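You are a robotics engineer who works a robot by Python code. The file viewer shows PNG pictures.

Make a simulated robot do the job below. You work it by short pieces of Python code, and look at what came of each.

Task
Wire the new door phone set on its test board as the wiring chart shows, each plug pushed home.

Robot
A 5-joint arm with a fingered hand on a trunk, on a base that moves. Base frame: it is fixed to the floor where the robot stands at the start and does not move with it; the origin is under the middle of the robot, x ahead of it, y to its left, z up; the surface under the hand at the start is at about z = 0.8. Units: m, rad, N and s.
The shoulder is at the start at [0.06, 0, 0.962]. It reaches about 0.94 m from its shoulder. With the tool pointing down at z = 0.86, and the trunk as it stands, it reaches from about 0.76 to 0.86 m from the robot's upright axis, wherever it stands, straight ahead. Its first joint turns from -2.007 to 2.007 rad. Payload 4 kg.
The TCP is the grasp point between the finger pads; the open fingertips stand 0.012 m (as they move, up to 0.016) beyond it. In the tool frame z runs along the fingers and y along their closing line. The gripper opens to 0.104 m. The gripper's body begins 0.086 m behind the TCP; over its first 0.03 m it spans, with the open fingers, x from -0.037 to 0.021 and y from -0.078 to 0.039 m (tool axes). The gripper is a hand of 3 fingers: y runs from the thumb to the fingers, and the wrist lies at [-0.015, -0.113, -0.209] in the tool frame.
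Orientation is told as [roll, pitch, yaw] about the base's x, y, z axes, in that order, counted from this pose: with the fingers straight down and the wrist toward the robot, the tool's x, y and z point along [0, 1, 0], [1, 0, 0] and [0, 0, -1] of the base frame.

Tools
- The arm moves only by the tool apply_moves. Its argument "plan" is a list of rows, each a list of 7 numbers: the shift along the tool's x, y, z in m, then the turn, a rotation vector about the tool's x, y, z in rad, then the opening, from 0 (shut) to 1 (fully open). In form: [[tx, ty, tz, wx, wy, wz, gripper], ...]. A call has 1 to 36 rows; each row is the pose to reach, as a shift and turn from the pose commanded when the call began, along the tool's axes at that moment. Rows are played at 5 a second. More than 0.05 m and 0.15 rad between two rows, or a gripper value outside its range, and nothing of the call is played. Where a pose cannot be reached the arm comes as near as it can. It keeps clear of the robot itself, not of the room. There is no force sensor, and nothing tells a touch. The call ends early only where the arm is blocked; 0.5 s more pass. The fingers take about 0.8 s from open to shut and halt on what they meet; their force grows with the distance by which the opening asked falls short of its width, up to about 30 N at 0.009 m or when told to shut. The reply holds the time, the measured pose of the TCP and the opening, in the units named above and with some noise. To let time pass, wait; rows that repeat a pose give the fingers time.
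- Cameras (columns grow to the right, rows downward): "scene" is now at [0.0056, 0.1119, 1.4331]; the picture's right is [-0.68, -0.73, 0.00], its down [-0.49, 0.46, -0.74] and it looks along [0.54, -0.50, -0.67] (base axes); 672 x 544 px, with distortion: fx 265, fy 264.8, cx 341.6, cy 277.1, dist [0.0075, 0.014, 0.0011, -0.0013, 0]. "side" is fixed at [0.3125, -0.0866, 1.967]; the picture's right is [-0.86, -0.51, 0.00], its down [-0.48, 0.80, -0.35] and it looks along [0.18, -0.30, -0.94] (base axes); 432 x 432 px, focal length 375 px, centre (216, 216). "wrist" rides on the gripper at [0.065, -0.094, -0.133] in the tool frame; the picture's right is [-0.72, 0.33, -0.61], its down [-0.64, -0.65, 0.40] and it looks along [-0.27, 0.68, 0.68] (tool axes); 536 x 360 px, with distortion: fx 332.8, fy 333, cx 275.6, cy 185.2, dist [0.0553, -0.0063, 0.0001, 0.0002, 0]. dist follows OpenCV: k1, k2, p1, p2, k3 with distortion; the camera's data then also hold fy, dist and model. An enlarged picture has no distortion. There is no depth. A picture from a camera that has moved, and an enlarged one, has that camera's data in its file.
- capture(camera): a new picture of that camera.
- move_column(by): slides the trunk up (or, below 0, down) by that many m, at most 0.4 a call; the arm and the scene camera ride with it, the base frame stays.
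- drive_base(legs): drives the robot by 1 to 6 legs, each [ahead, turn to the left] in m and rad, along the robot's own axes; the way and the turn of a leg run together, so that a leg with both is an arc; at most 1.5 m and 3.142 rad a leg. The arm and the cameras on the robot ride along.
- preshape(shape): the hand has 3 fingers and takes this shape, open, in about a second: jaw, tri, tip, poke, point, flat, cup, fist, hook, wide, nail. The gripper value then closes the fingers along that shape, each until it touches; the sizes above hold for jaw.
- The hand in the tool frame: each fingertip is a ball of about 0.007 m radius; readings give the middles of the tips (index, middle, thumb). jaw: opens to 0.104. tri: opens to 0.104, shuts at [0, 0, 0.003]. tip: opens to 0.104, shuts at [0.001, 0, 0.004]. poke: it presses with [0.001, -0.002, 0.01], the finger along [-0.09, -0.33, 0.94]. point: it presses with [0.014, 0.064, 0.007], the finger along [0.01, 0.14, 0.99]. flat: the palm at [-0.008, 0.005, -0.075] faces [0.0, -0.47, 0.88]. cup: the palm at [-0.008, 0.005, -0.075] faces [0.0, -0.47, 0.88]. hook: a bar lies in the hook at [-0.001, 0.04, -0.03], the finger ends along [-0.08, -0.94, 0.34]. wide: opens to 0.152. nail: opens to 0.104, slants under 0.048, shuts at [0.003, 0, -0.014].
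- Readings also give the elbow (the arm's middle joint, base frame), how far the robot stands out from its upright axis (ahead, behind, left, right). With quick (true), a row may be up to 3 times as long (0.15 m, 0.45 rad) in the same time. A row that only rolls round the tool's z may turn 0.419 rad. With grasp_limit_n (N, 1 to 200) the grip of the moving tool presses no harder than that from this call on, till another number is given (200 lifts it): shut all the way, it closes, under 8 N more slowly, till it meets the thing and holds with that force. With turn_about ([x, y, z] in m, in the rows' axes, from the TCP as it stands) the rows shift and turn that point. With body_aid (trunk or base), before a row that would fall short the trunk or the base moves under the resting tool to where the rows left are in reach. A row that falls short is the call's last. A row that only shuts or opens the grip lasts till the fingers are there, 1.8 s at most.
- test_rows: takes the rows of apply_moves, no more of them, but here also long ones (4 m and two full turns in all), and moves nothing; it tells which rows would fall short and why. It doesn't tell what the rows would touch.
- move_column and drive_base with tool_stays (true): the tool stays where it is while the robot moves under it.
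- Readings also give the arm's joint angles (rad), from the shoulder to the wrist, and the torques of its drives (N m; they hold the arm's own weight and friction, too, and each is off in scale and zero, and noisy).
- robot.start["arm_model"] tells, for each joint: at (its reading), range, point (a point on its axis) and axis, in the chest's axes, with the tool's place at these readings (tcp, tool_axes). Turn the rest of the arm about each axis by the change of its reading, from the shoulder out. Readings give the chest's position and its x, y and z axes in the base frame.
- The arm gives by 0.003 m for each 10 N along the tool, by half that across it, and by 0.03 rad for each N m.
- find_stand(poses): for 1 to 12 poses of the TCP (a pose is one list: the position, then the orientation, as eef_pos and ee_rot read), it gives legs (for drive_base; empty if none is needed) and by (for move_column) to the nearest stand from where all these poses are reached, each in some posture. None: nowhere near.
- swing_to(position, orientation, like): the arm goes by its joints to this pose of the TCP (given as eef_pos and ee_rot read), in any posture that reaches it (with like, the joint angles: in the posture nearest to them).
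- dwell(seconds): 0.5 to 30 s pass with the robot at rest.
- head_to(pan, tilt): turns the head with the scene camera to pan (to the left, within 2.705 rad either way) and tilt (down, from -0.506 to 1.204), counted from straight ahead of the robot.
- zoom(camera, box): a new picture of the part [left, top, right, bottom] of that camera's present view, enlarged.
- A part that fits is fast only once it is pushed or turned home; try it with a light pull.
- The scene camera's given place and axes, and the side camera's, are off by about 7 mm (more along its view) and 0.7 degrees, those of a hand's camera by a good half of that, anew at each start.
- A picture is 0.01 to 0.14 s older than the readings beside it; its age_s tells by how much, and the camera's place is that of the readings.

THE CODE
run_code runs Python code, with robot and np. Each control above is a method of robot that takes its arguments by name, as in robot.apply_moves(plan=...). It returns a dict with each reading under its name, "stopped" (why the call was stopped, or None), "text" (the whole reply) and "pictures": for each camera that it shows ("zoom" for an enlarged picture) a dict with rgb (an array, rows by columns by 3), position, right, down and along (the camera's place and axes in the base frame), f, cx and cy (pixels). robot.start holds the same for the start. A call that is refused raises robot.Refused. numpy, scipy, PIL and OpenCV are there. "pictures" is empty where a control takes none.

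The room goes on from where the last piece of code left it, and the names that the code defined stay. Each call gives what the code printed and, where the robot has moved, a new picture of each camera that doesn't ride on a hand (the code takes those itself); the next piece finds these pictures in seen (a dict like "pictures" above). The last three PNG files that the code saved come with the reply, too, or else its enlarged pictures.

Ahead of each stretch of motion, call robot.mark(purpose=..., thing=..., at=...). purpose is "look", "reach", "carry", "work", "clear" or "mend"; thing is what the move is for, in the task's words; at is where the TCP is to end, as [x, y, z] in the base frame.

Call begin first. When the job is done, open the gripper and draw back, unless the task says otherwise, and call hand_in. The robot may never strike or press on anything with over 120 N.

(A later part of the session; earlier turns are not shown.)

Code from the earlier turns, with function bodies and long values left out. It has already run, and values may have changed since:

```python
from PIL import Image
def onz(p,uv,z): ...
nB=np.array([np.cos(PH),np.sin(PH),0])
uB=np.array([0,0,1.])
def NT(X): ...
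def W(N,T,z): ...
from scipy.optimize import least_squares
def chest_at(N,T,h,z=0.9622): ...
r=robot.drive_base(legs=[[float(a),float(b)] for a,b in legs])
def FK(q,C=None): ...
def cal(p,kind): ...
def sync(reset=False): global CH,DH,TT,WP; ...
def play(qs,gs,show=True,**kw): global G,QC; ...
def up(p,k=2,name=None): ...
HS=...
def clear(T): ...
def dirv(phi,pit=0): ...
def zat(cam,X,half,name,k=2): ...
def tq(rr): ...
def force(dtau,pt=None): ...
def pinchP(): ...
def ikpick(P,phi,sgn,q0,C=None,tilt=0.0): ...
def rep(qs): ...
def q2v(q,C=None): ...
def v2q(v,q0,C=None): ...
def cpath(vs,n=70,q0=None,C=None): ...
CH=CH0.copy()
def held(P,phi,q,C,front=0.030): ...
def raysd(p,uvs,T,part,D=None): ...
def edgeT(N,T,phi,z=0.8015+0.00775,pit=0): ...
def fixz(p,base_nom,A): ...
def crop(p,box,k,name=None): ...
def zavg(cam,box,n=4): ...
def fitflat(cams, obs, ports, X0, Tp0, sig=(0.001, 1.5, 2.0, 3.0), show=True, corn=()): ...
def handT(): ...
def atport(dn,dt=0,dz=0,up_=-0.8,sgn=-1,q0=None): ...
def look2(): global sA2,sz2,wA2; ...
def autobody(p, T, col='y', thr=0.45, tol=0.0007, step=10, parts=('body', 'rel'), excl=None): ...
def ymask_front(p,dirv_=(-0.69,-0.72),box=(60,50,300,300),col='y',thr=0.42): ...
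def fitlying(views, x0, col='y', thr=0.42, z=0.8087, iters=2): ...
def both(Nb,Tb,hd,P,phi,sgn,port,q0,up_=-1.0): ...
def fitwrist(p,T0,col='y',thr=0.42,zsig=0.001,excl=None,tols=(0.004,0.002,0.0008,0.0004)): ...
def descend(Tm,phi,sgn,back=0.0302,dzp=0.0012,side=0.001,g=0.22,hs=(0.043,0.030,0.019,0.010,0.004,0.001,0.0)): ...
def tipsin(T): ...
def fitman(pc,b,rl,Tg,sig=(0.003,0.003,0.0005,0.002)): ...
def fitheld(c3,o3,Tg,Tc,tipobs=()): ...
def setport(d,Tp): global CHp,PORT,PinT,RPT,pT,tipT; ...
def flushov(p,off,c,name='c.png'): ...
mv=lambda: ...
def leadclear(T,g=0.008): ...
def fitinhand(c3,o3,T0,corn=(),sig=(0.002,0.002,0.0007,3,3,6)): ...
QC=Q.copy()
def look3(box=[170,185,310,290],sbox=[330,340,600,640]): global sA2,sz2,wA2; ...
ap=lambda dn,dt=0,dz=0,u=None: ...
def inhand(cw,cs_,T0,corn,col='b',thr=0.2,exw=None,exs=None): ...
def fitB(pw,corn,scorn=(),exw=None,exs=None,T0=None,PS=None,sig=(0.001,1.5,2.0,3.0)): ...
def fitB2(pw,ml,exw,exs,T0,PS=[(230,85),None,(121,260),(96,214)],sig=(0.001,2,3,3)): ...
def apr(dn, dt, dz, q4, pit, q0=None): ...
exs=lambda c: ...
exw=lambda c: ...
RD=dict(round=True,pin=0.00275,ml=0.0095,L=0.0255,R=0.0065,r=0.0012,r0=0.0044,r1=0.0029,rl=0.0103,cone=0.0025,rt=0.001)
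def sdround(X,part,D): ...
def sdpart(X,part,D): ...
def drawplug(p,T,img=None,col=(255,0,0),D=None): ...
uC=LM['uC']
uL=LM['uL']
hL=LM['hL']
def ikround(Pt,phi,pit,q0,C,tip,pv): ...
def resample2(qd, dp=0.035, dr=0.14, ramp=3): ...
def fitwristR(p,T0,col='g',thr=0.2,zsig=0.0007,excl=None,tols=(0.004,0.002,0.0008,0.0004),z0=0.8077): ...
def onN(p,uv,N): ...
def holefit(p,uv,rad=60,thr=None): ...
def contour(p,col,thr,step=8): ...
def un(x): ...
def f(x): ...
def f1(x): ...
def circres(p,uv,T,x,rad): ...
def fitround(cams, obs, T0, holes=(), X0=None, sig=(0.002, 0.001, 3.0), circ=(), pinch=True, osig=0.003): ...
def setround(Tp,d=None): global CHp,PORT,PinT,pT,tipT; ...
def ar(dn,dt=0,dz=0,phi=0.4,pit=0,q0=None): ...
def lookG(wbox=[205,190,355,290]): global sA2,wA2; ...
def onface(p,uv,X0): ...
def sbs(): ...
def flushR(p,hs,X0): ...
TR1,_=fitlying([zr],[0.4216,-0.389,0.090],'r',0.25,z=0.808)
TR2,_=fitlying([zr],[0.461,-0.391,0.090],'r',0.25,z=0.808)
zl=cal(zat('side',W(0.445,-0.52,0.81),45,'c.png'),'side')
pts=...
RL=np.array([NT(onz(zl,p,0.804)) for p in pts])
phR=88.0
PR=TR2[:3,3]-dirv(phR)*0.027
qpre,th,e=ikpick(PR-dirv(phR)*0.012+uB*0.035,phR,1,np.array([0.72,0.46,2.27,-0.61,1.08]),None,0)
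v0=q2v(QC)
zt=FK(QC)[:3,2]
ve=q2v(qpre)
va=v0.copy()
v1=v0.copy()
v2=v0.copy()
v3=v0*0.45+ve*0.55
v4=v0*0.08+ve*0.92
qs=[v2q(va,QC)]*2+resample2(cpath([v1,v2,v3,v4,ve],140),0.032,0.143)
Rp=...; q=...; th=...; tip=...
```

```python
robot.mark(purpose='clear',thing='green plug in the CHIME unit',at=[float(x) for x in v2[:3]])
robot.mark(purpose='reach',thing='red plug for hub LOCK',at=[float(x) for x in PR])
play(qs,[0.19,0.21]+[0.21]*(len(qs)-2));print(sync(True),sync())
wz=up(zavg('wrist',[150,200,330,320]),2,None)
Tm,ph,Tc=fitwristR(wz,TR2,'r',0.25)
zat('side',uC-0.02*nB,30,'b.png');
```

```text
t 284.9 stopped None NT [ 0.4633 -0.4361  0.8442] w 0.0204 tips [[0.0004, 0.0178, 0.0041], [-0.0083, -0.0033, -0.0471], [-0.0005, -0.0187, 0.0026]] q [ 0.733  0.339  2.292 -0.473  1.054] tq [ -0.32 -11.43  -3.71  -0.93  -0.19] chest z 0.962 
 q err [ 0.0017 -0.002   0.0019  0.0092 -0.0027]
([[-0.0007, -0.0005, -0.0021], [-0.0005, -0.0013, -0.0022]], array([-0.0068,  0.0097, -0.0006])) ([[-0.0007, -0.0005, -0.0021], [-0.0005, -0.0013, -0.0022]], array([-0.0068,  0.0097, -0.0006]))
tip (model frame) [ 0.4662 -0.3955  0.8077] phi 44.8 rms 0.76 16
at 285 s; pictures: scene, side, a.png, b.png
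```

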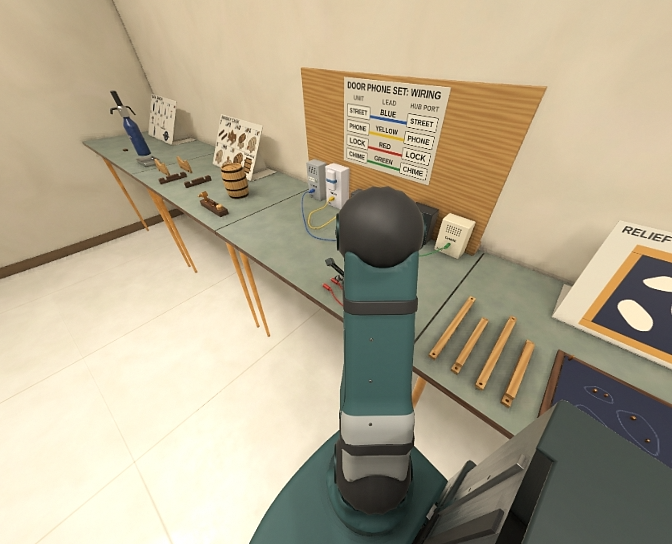

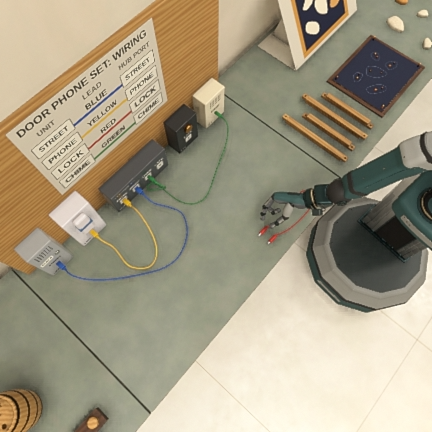

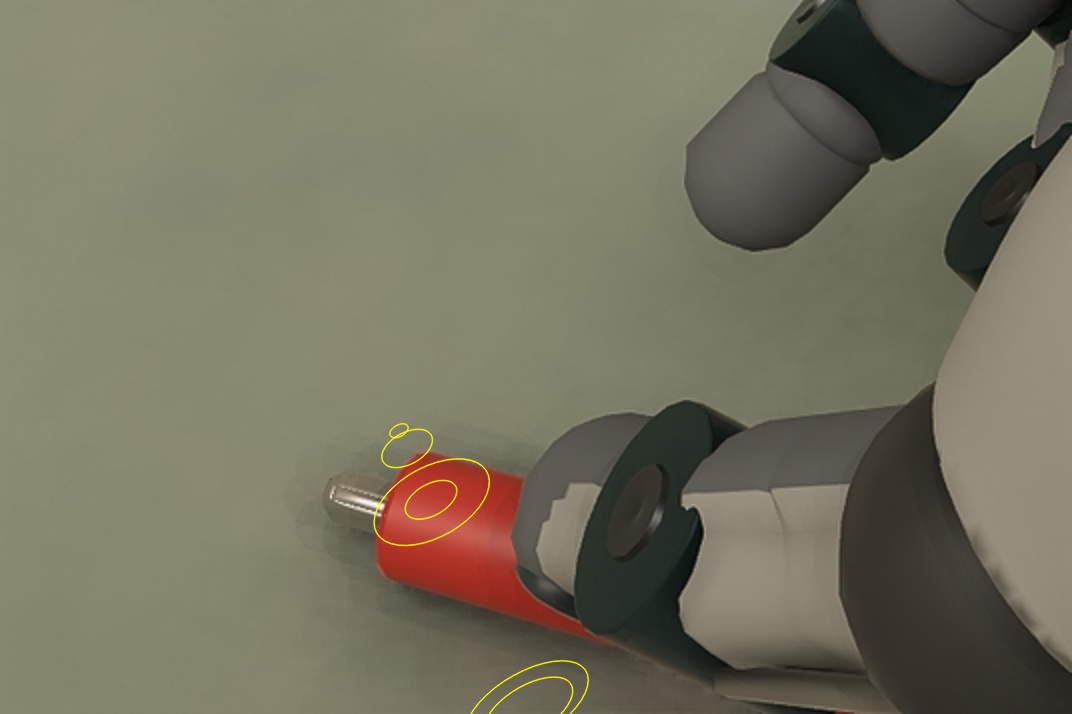

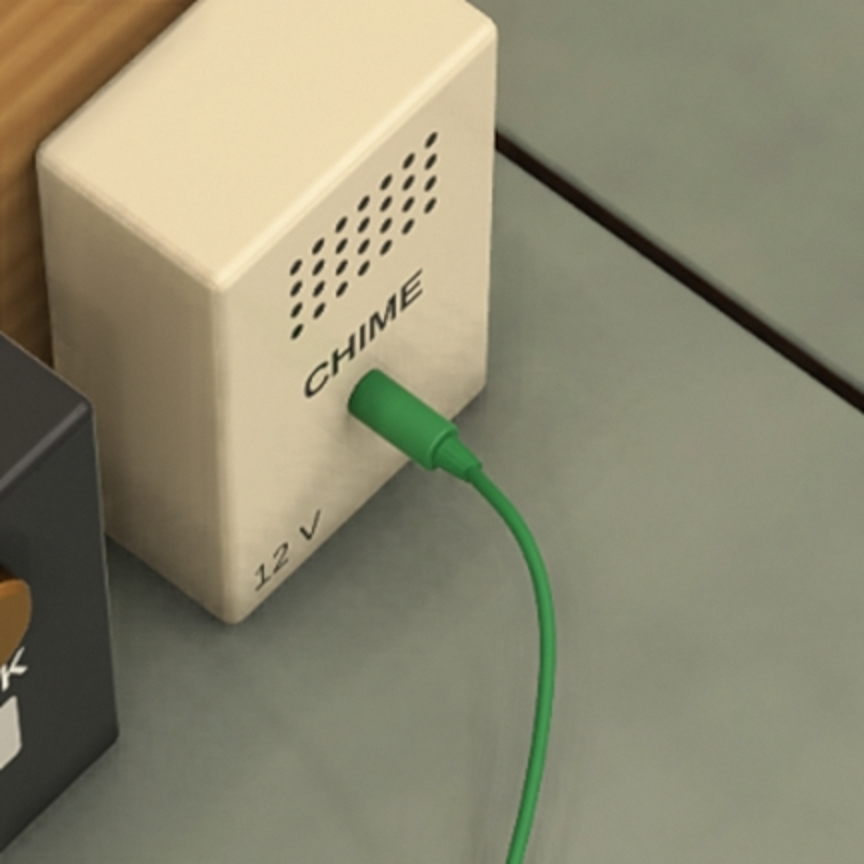

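```python
def fitlieR(p,obs,T0,z0=0.8078,sg=0.003):
    pc=cal(p,'wrist');a=NT(T0[:3,3]);v=NT(T0[:3,0]);x0=np.array([a[0],a[1],np.degrees(np.arctan2(v[1],v[0]))/1000,z0]);dz=handT()[:3,3]-FK(QC)[:3,3]
    un=lambda x:edgeT(x[0],x[1],x[2]*1000,x[3])
    s=least_squares(lambda x:np.concatenate([raysd(pc,u,un(x),pt)/1.5e-4 for pt,u in obs]+[(x-x0)/[sg,sg,0.003,0.001]]),x0,x_scale=0.001);T=un(s.x);Tm=T.copy();Tm[:3,3]-=dz
    print('cam',s.x.round(4),'model',NT(Tm[:3,3]),'rms',np.sqrt(np.mean(s.fun**2)).round(2));tipsin(T);Image.fromarray(drawplug(pc,T,col=(0,255,255))).save('a.png');return Tm,s.x[2]*1000,T
Tm,ph,Tc=fitlieR(wz,[('body',[(376,545),(378,565),(386,578),(450,597),(520,617),(600,642),(381,512),(395,475),(420,453),(470,464),(522,477)]),('pin',[(322,498),(330,479),(348,473),(385,482),(328,513),(345,524),(372,532)])],TR2)
```

```text
cam [ 0.4587 -0.3894  0.0874  0.806 ] model [ 0.4588 -0.3898  0.8059] rms 1.08
tip in plug frame mm (along, up, across) [-42.2  35.7  24.2]
tip in plug frame mm (along, up, across) [-44.3  36.4 -12.3]
at 285 s; pictures: a.png
```

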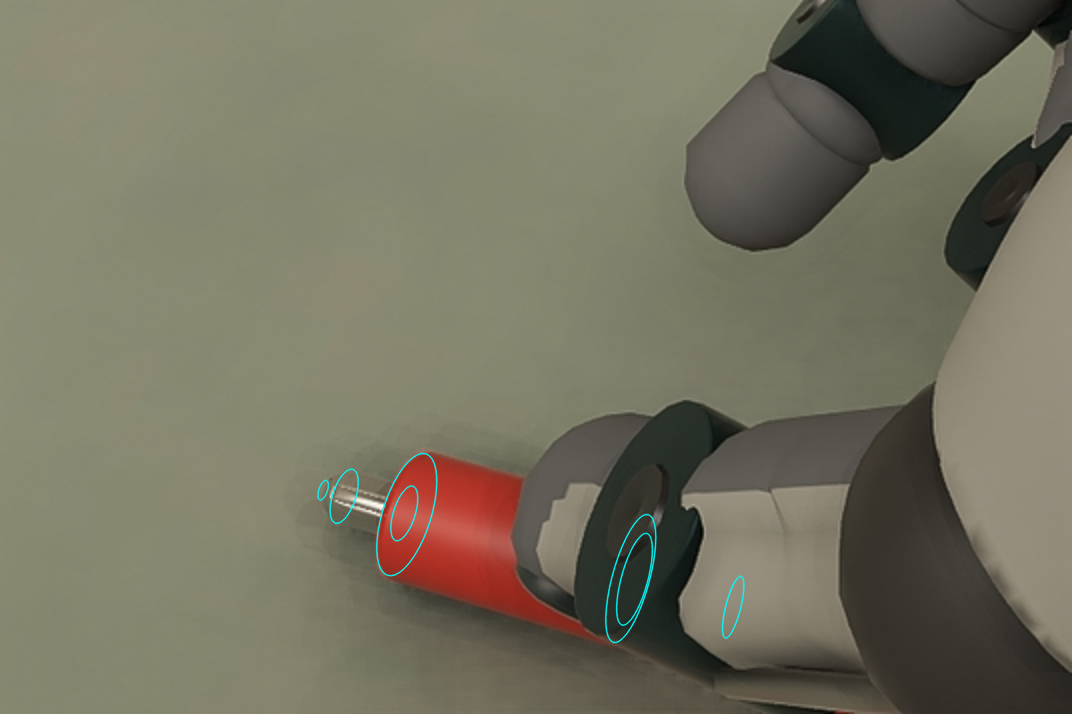

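```python
phR=87.6;P=W(0.4582,-0.3903,0.8068)-dirv(phR)*0.0275
qs=[];q=QC
for bk,h in [(0.008,0.027),(0.003,0.017),(0.001,0.011)]:
    q,th,e=ikpick(P-dirv(phR)*bk+uB*h,phR,1,q,None,0);qs.append(q);assert e<1e-5
play(qs,0.2);print(sync(),th)
wz=up(zavg('wrist',[180,210,330,310]),2,'a.png')
sz=zat('side',W(0.445,-0.42,0.81),22,'b.png')
```

```text
t 285.8 stopped None NT [ 0.4578 -0.4217  0.8198] w 0.0204 tips [[0.0004, 0.0178, 0.0041], [-0.0083, -0.0033, -0.0471], [-0.0005, -0.0187, 0.0026]] q [ 0.707  0.44   2.297 -0.634  1.114] tq [ -0.2  -12.22  -3.45  -0.95  -0.2 ] chest z 0.962 
 q err [ 0.0011 -0.001   0.0001  0.0078 -0.0045]
([[-0.0009, 0.0001, -0.0034], [0.0004, -0.0007, -0.0024]], array([-0.0069,  0.0075,  0.0019])) 51.11249436571473
at 286 s; pictures: scene, side, a.png, b.png
```

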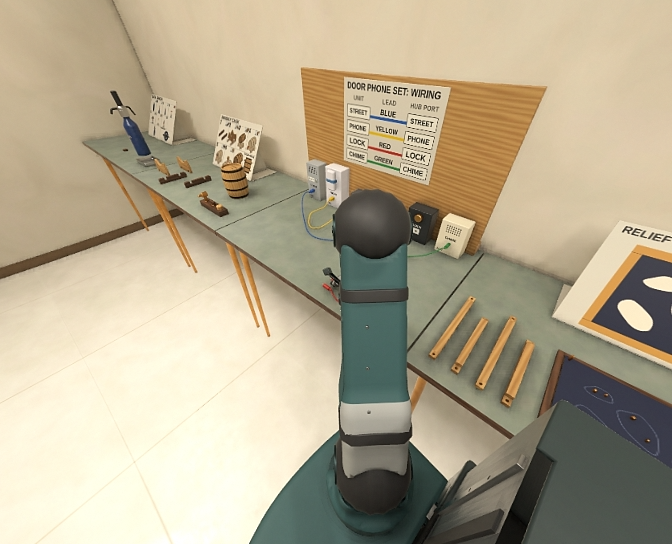

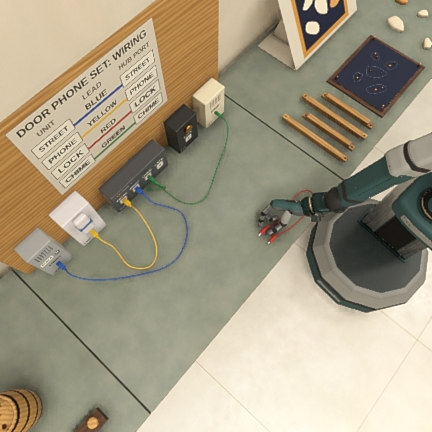

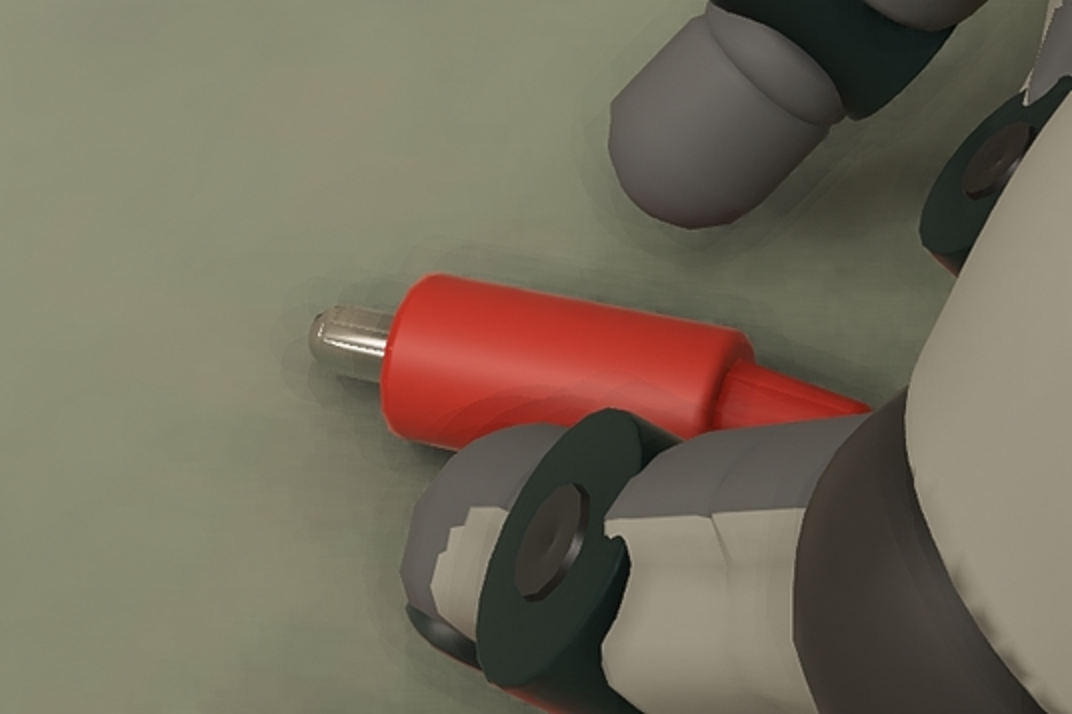

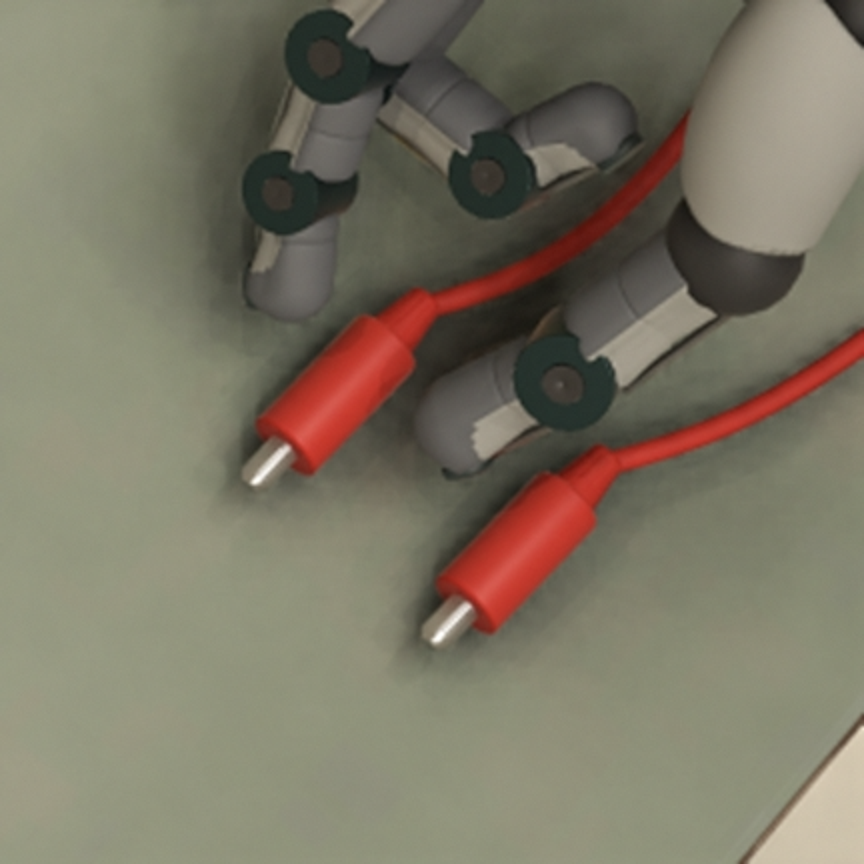

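```python
ob=[('body',[(381,385),(383,412),(392,432),(410,441),(450,449),(387,340),(400,305),(420,280),(440,273),(520,287),(620,306),(735,328),(748,338),(753,358)]),('rel',[(780,372),(820,387),(860,403)]),('pin',[(308,340),(315,318),(335,304),(388,315),(315,358),(330,371),(377,382)])]
Tm,ph,Tc=fitlieR(wz,ob,Tc,z0=0.8068)
```

```text
cam [ 0.4566 -0.3909  0.0869  0.8084] model [ 0.4571 -0.3916  0.8094] rms 0.89
tip in plug frame mm (along, up, across) [-26.6   8.   19.2]
tip in plug frame mm (along, up, across) [-28.8   8.5 -17.3]
at 286 s; pictures: a.png
```

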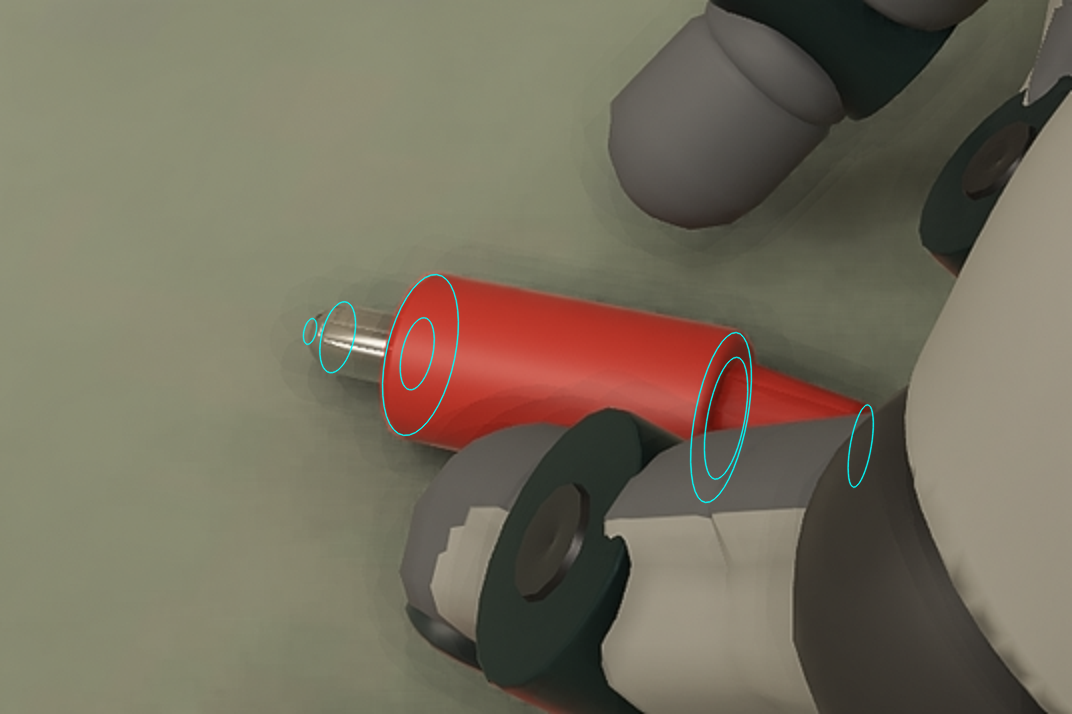

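```python
P=pinchP()-uB*0.0102+dirv(phR)*0.0003;print(NT(P));phR=87.2
qs=[];q=QC
for h in (0.006,0.002,0):
    q,th,e=ikpick(P+uB*h,phR,1,q,None,0);qs.append(q);assert e<1e-5
t0=tq(r);play(qs+[q]*5,[0.2,0.2,0.2,0.16,0.11,0.05,0,0],grasp_limit_n=8);print(sync(),NT(force(tq(r)-t0)),th)
wz=up(zavg('wrist',[180,205,330,305]),2,'a.png')
sz=zat('side',W(0.445,-0.42,0.81),22,'b.png')
```

```text
[ 0.4571 -0.4183  0.8073]
t 287.8 stopped None NT [ 0.4574 -0.423   0.8107] w 0.0164 tips [[0.0016, 0.0131, 0.0025], [-0.0088, -0.0023, -0.0548], [0.0012, -0.0119, 0.0022]] q [ 0.705  0.475  2.3   -0.684  1.133] tq [ -0.44 -12.04  -2.67  -0.74  -0.27] chest z 0.962 
 q err [-0.0005 -0.0033  0.001   0.0104 -0.0002]
([[-0.0011, 0.0007, -0.0023], [-0.0003, -0.0022, -0.0013]], array([-0.004 ,  0.0083, -0.0019])) [ 1.3564  1.3877 -0.127 ] 52.16763718794356
at 288 s; pictures: scene, side, a.png, b.png
```

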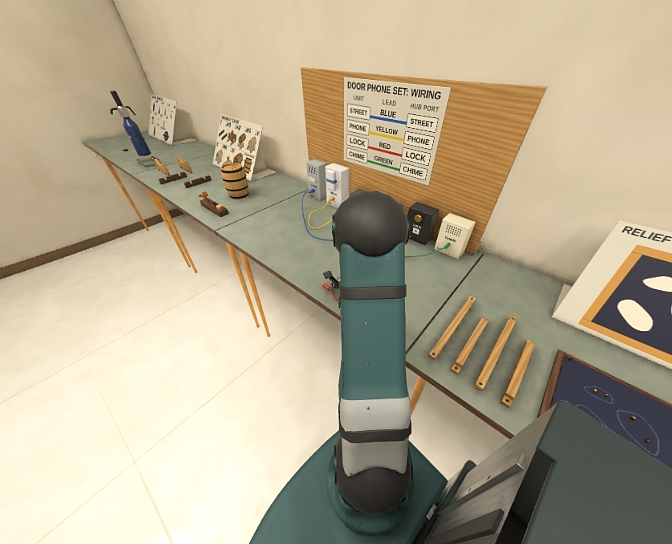

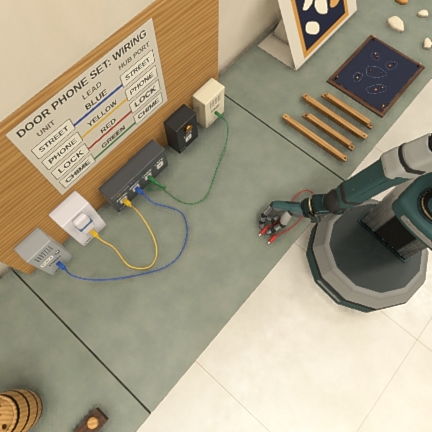

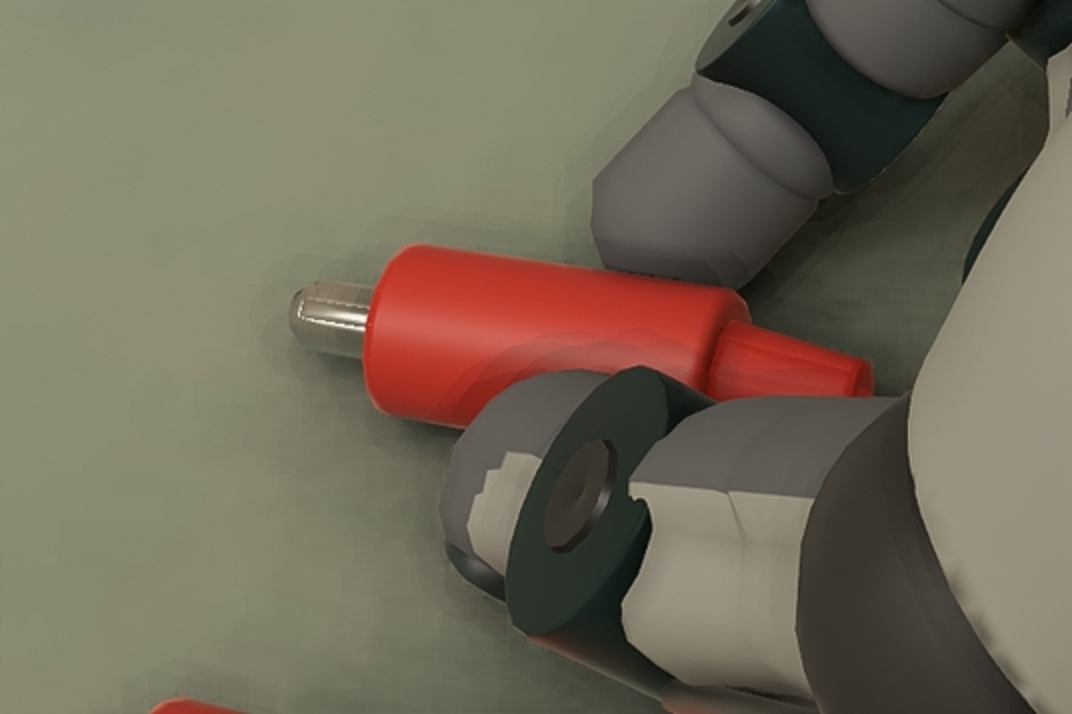

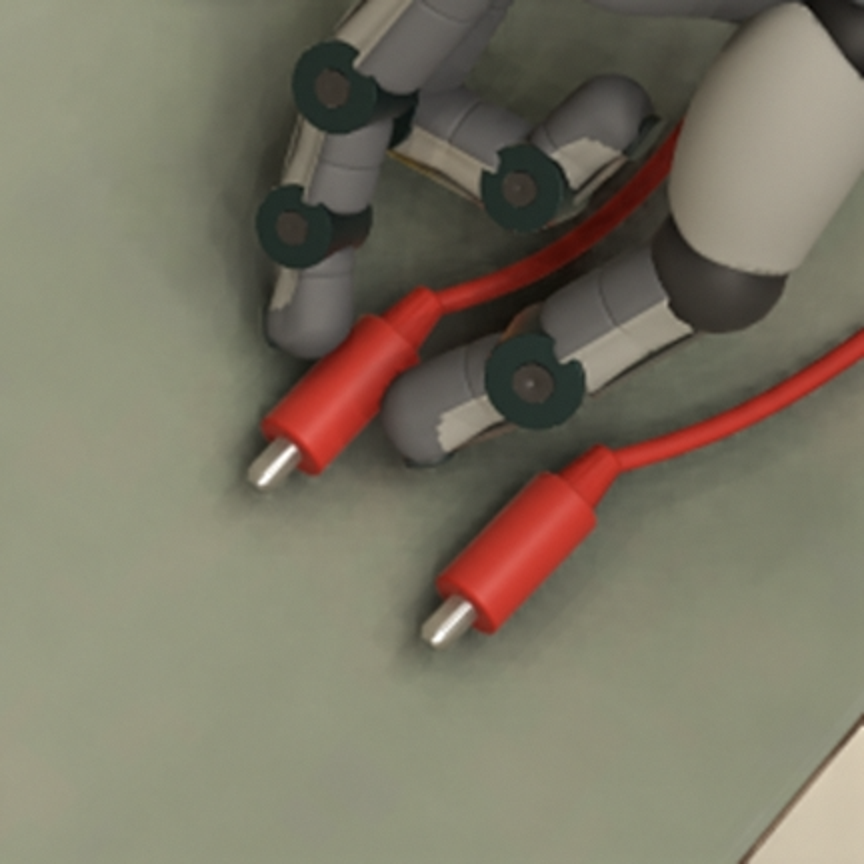

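```python
cw=cal(wz,'wrist');cs_=cal(sz,'side')
obs=[(0,'body',[(363,358),(366,388),(376,408),(395,417),(460,428),(369,310),(381,275),(400,251),(420,244),(500,256),(600,269),(728,287),(743,298),(750,320)],1.5e-4),(0,'rel',[(780,332),(820,346),(860,358),(871,368)],1.5e-4),(0,'pin',[(289,315),(296,295),(318,281),(370,288),(296,337),(312,350),(360,358)],1.5e-4),
(1,'body',[(262,428),(300,385),(362,320),(375,316),(417,358),(400,385),(360,430),(322,470),(312,473)],3e-4),(1,'rel',[(400,304),(420,288),(440,312),(428,335)],3e-4),(1,'pin',[(248,475),(255,489),(268,488),(298,462),(272,446)],3e-4)]
d,Tp,c=fitround([(cw,0),(cs_,1)],obs,edgeT(0.4572,-0.3905,88,0.8078),sig=(0.003,0.0015,3),pinch=False,osig=0.005)
print(NT(handT()[:3,3]-FK(QC)[:3,3]))
```

```text
rms 1.02 max 2.9 18 shift [-0.7  0.3 -1.6] [-0.1  0.3] cam off [3.5 4.9] tip [ 0.4556 -0.3912  0.8083] phi,pitch(up+) [87.9  0.3] +- [0.3 0.4]
tip in plug frame mm (along, up, across) [-26.4   1.2  14.6]
tip in plug frame mm (along, up, across) [-26.5   1.2 -10.4]
[-0.0008  0.0013 -0.0001]
at 288 s; pictures: a.png, b.png
```

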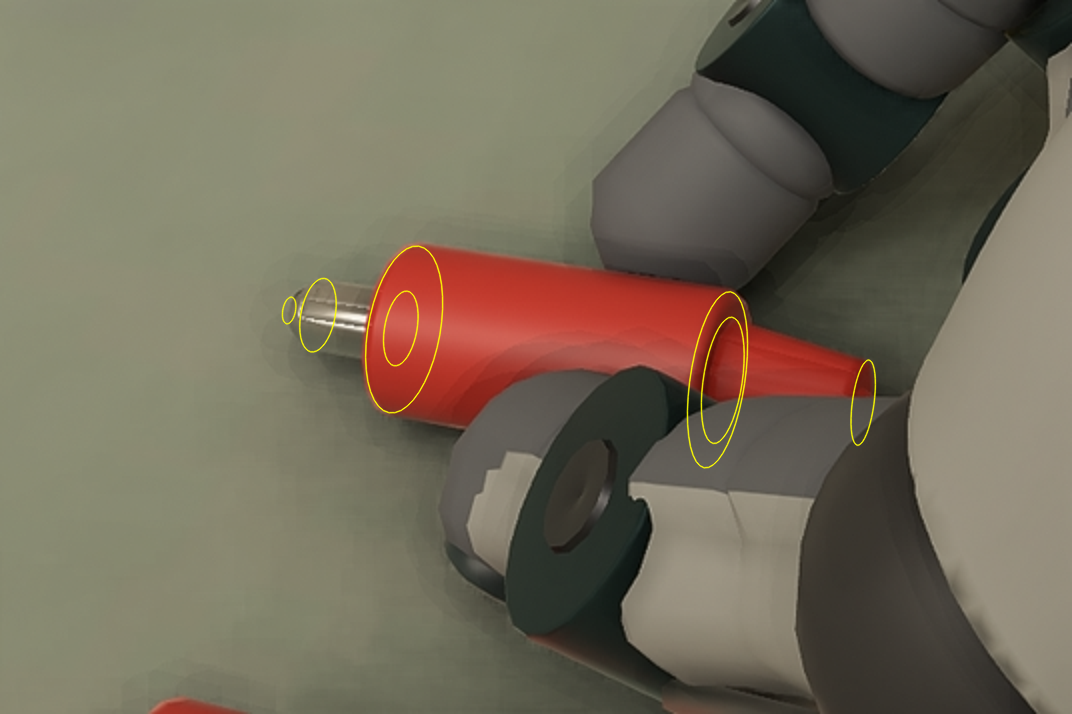

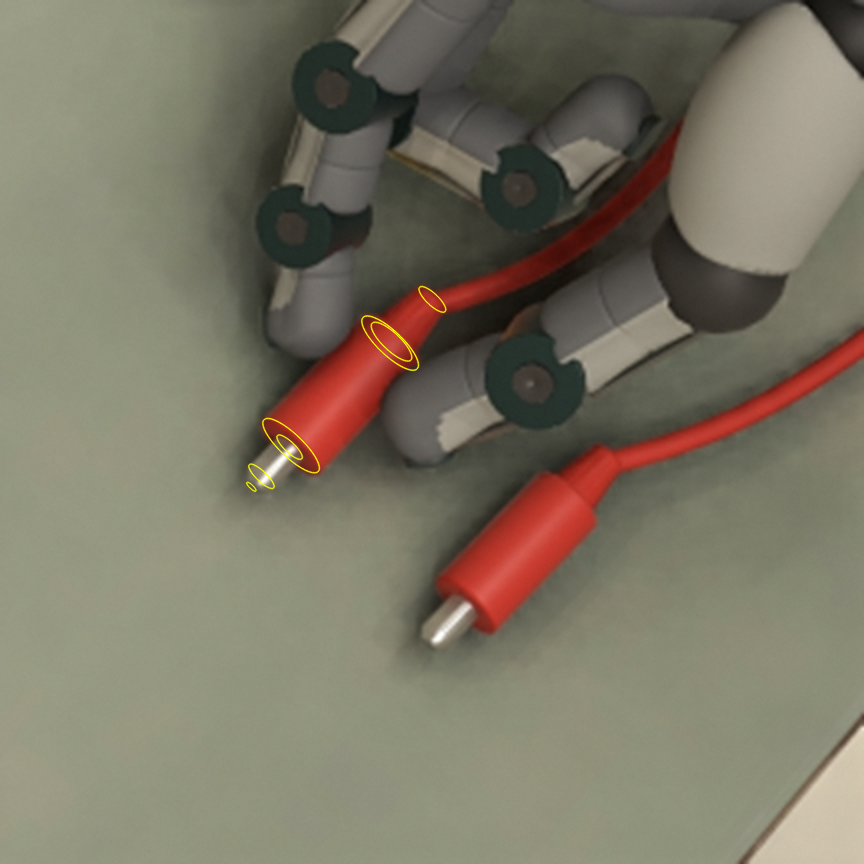

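```python
for L_,R_ in ((0.0255,0.0065),(0.026,0.0065),(0.026,0.0066),(0.0262,0.0067)):
    RD['L']=L_;RD['R']=R_;RD['ml']=0.009;RD['rt']=0.0012;RD['cone']=0.0018
    print(L_,R_);d,Tp,c=fitround([(cw,0),(cs_,1)],obs,edgeT(0.4572,-0.3905,88,0.807),sig=(0.004,0.004,3),pinch=False,osig=0.005)
```

```text
0.0255 0.0065
rms 0.93 max 2.4 36 shift [-1.5  1.7 -2. ] [-0.3  0.1] cam off [4.1 4.7] tip [ 0.4553 -0.3919  0.8087] phi,pitch(up+) [87.7  0.1] +- [0.2 0.4]
tip in plug frame mm (along, up, across) [-25.5   0.6  15. ]
tip in plug frame mm (along, up, across) [-25.7   0.7 -10. ]
0.026 0.0065
rms 0.84 max 2.2 36 shift [-0.3 -0.2 -0.6] [-0.   0.3] cam off [2.2 5.1] tip [ 0.4565 -0.3908  0.8069] phi,pitch(up+) [88.   0.3] +- [0.3 0.5]
tip in plug frame mm (along, up, across) [-26.8   2.5  13.7]
tip in plug frame mm (along, up, across) [-26.9   2.5 -11.3]
0.026 0.0066
rms 0.9 max 2.3 26 shift [ 0.1 -1.1 -0.1] [0.3 0.9] cam off [1.5 5.2] tip [ 0.457  -0.3904  0.8063] phi,pitch(up+) [88.3  0.9] +- [0.3 0.5]
tip in plug frame mm (along, up, across) [-27.2   3.3  13.1]
tip in plug frame mm (along, up, across) [-27.2   3.4 -11.9]
0.0262 0.0067
rms 0.99 max 2.6 26 shift [ 0.7 -2.1  0.6] [0.4 1. ] cam off [0.4 5.5] tip [ 0.4577 -0.3898  0.8053] phi,pitch(up+) [88.4  1. ] +- [0.3 0.4]
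tip in plug frame mm (along, up, across) [-27.8   4.4  12.4]
tip in plug frame mm (along, up, across) [-27.7   4.4 -12.6]
at 288 s; pictures: a.png, b.png
```

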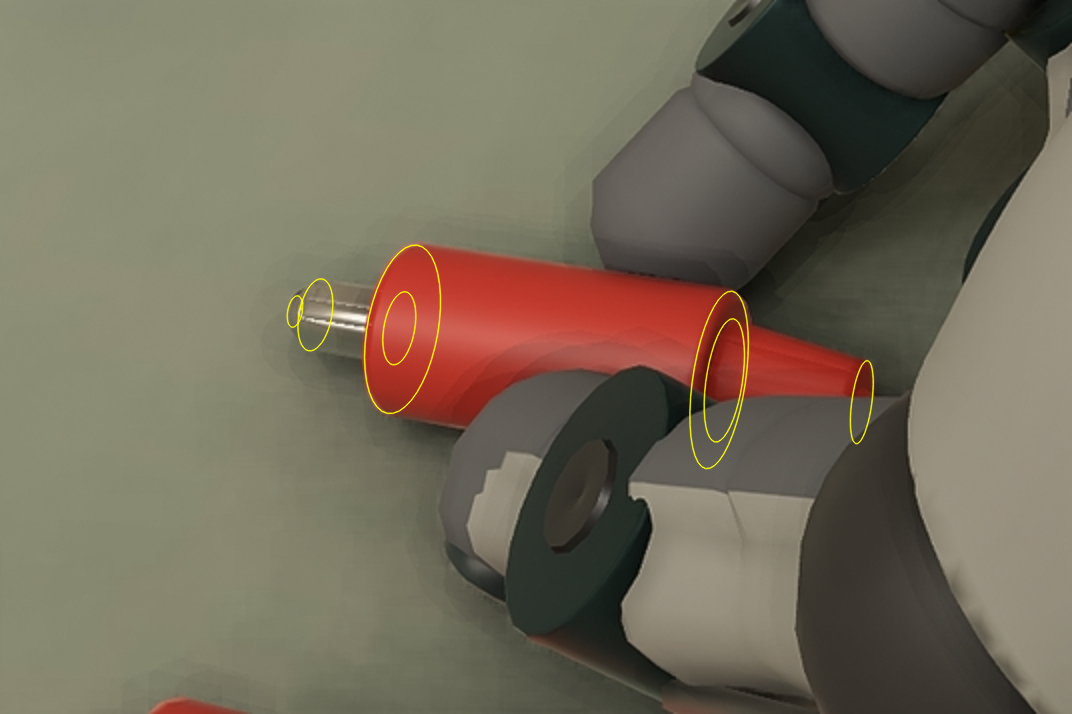

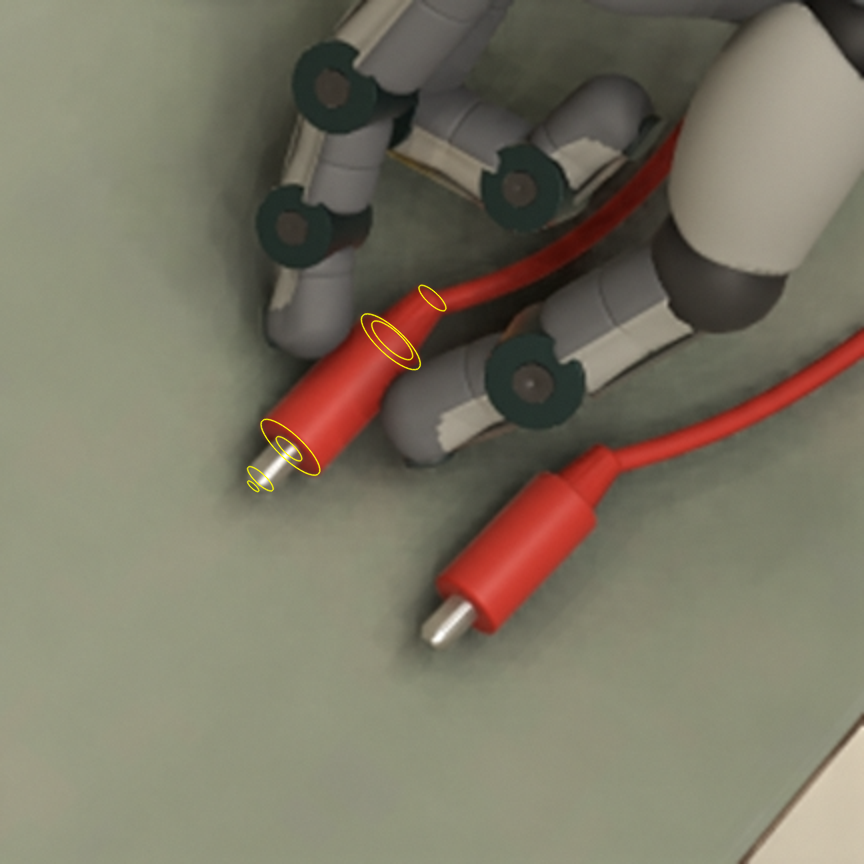

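```python
RD.update(L=0.026,R=0.0065);XB=-0.035;XE=-0.0453
P=P-uB*0.0023;q1=ikpick(P,phR,1,QC,None,0)[0];t0=tq(r)
play([QC,QC,q1,q1,q1,q1,q1,q1,q1],[0.18,0.18,0.18,0.18,0.13,0.08,0.02,0,0],grasp_limit_n=8);print(sync(),NT(force(tq(r)-t0)))
wz=up(zavg('wrist',[180,205,330,305]),2,None)
def autoR(cw,T0,exw,cs_=None,exs=None,**kw):
    T=T0
    for tol in (0.002,0.0008,0.0004):
        ob=[(0,'all',autobody(cw,T,'r',0.25,tol,10,excl=exw),2e-4)]+kw.get('extra',[])
        if cs_ is not None: ob.append((1,'all',autobody(cs_,T,'r',0.25,0.002,10,excl=exs),5e-4))
        d,T,c=fitround([(cw,0)]+([(cs_,1)] if cs_ is not None else []),ob,T0,**{k:v for k,v in kw.items() if k!='extra'})
    return d,T,c
exw=lambda c:(c[:,0]>455)&(c[:,1]>335)&((c[:,0]<745)|(c[:,1]>375))
d,Tp,c=autoR(cal(wz,'wrist'),Tp,exw,sig=(0.004,0.004,3),pinch=False)
```

```text
t 290.2 stopped None NT [ 0.4575 -0.4232  0.8102] w 0.0121 tips [[0.0006, 0.0126, 0.0034], [-0.0083, -0.0023, -0.058], [0.0021, -0.0118, 0.0032]] q [ 0.705  0.48   2.3   -0.691  1.133] tq [-0.98 -9.84 -1.84  0.08 -0.36] chest z 0.962 
 q err [-0.0006 -0.0057  0.002   0.0098 -0.0002]
([[-0.0005, 0.0006, 0.0009], [-0.0002, -0.0024, 0.0007]], array([-0.0024,  0.0046, -0.0019])) [-0.2761 -2.297   4.8035]
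rms 2.53 max 9.6 26 shift [-3.   6.8 -3.8] [-3.1 -0.4] cam off [] tip [ 0.4552 -0.3929  0.8119] phi,pitch(up+) [85.4  0.6] +- [0.5 0.8]
tip in plug frame mm (along, up, across) [-23.8  -2.9  16.3]
tip in plug frame mm (along, up, across) [-23.7  -1.6  -8.1]
rms 1.28 max 5.7 25 shift [-0.4  2.7 -0.5] [-1.9 -0.9] cam off [] tip [ 0.458  -0.3903  0.8076] phi,pitch(up+) [86.6  0.1] +- [1.1 1.6]
tip in plug frame mm (along, up, across) [-26.9   1.1  13.1]
tip in plug frame mm (along, up, across) [-26.3   2.5 -11.3]
rms 0.72 max 3.4 25 shift [0.4 1.1 0.7] [-0.3  0.1] cam off [] tip [ 0.4586 -0.3894  0.8065] phi,pitch(up+) [88.1  1.1] +- [1.1 1.5]
tip in plug frame mm (along, up, across) [-28.1   2.7  11.8]
tip in plug frame mm (along, up, across) [-26.8   4.1 -12.5]
at 290 s; pictures: scene, side, a.png
```

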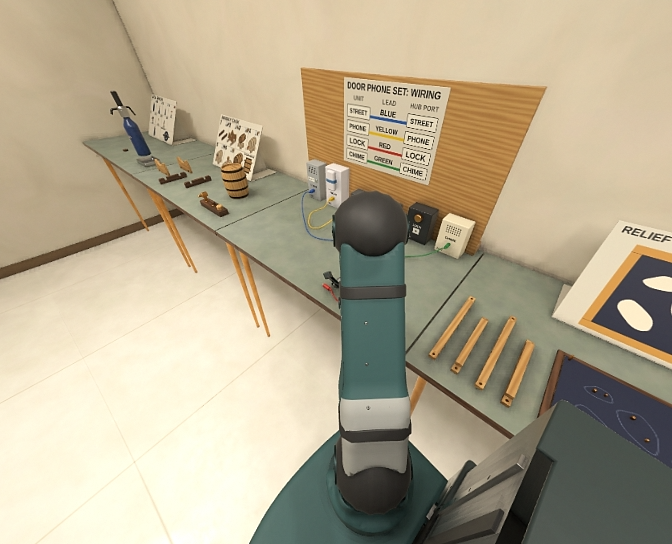

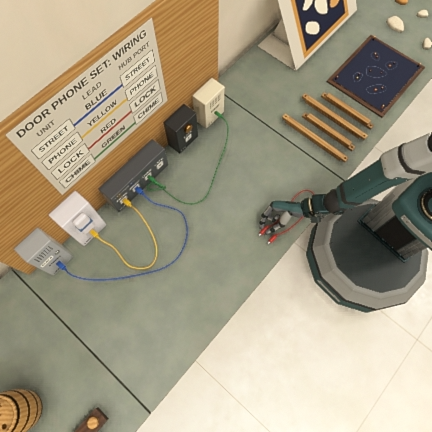

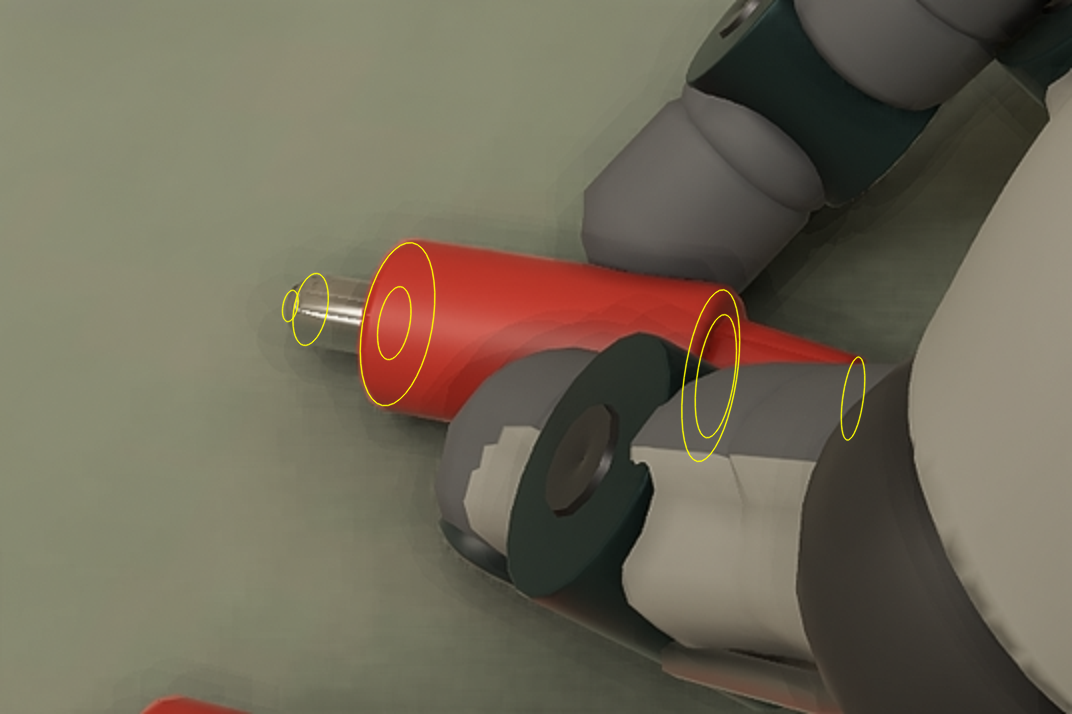

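```python
robot.mark(purpose='carry',thing='red plug to hub port LOCK',at=[float(x) for x in hL-0.03*nB])
qs=[];q=QC
for h in (0.002,0.004,0.008,0.014):
    q,th,e=ikpick(P+uB*h,phR,1,q,None,0);qs.append(q)
play(qs,0);print(sync())
wz=up(zavg('wrist',[180,205,330,305]),2,'a.png')
sz=zat('side',W(0.445,-0.42,0.81),22,'b.png')
```

```text
t 291.4 stopped None NT [ 0.4561 -0.4227  0.8213] w 0.0136 tips [[0.0011, 0.0126, 0.0025], [-0.0079, -0.003, -0.0566], [-0.0001, -0.0111, 0.0034]] q [ 0.705  0.442  2.304 -0.653  1.133] tq [ -0.46 -11.5   -3.28  -0.96  -0.21] chest z 0.962 
 q err [-0.0005 -0.0041  0.0021  0.0122 -0.0003]
([[0.0001, 0.0003, -0.0007], [-0.0015, -0.0016, -0.0015]], array([-0.0066,  0.0096, -0.0015]))
at 291 s; pictures: scene, side, a.png, b.png
```

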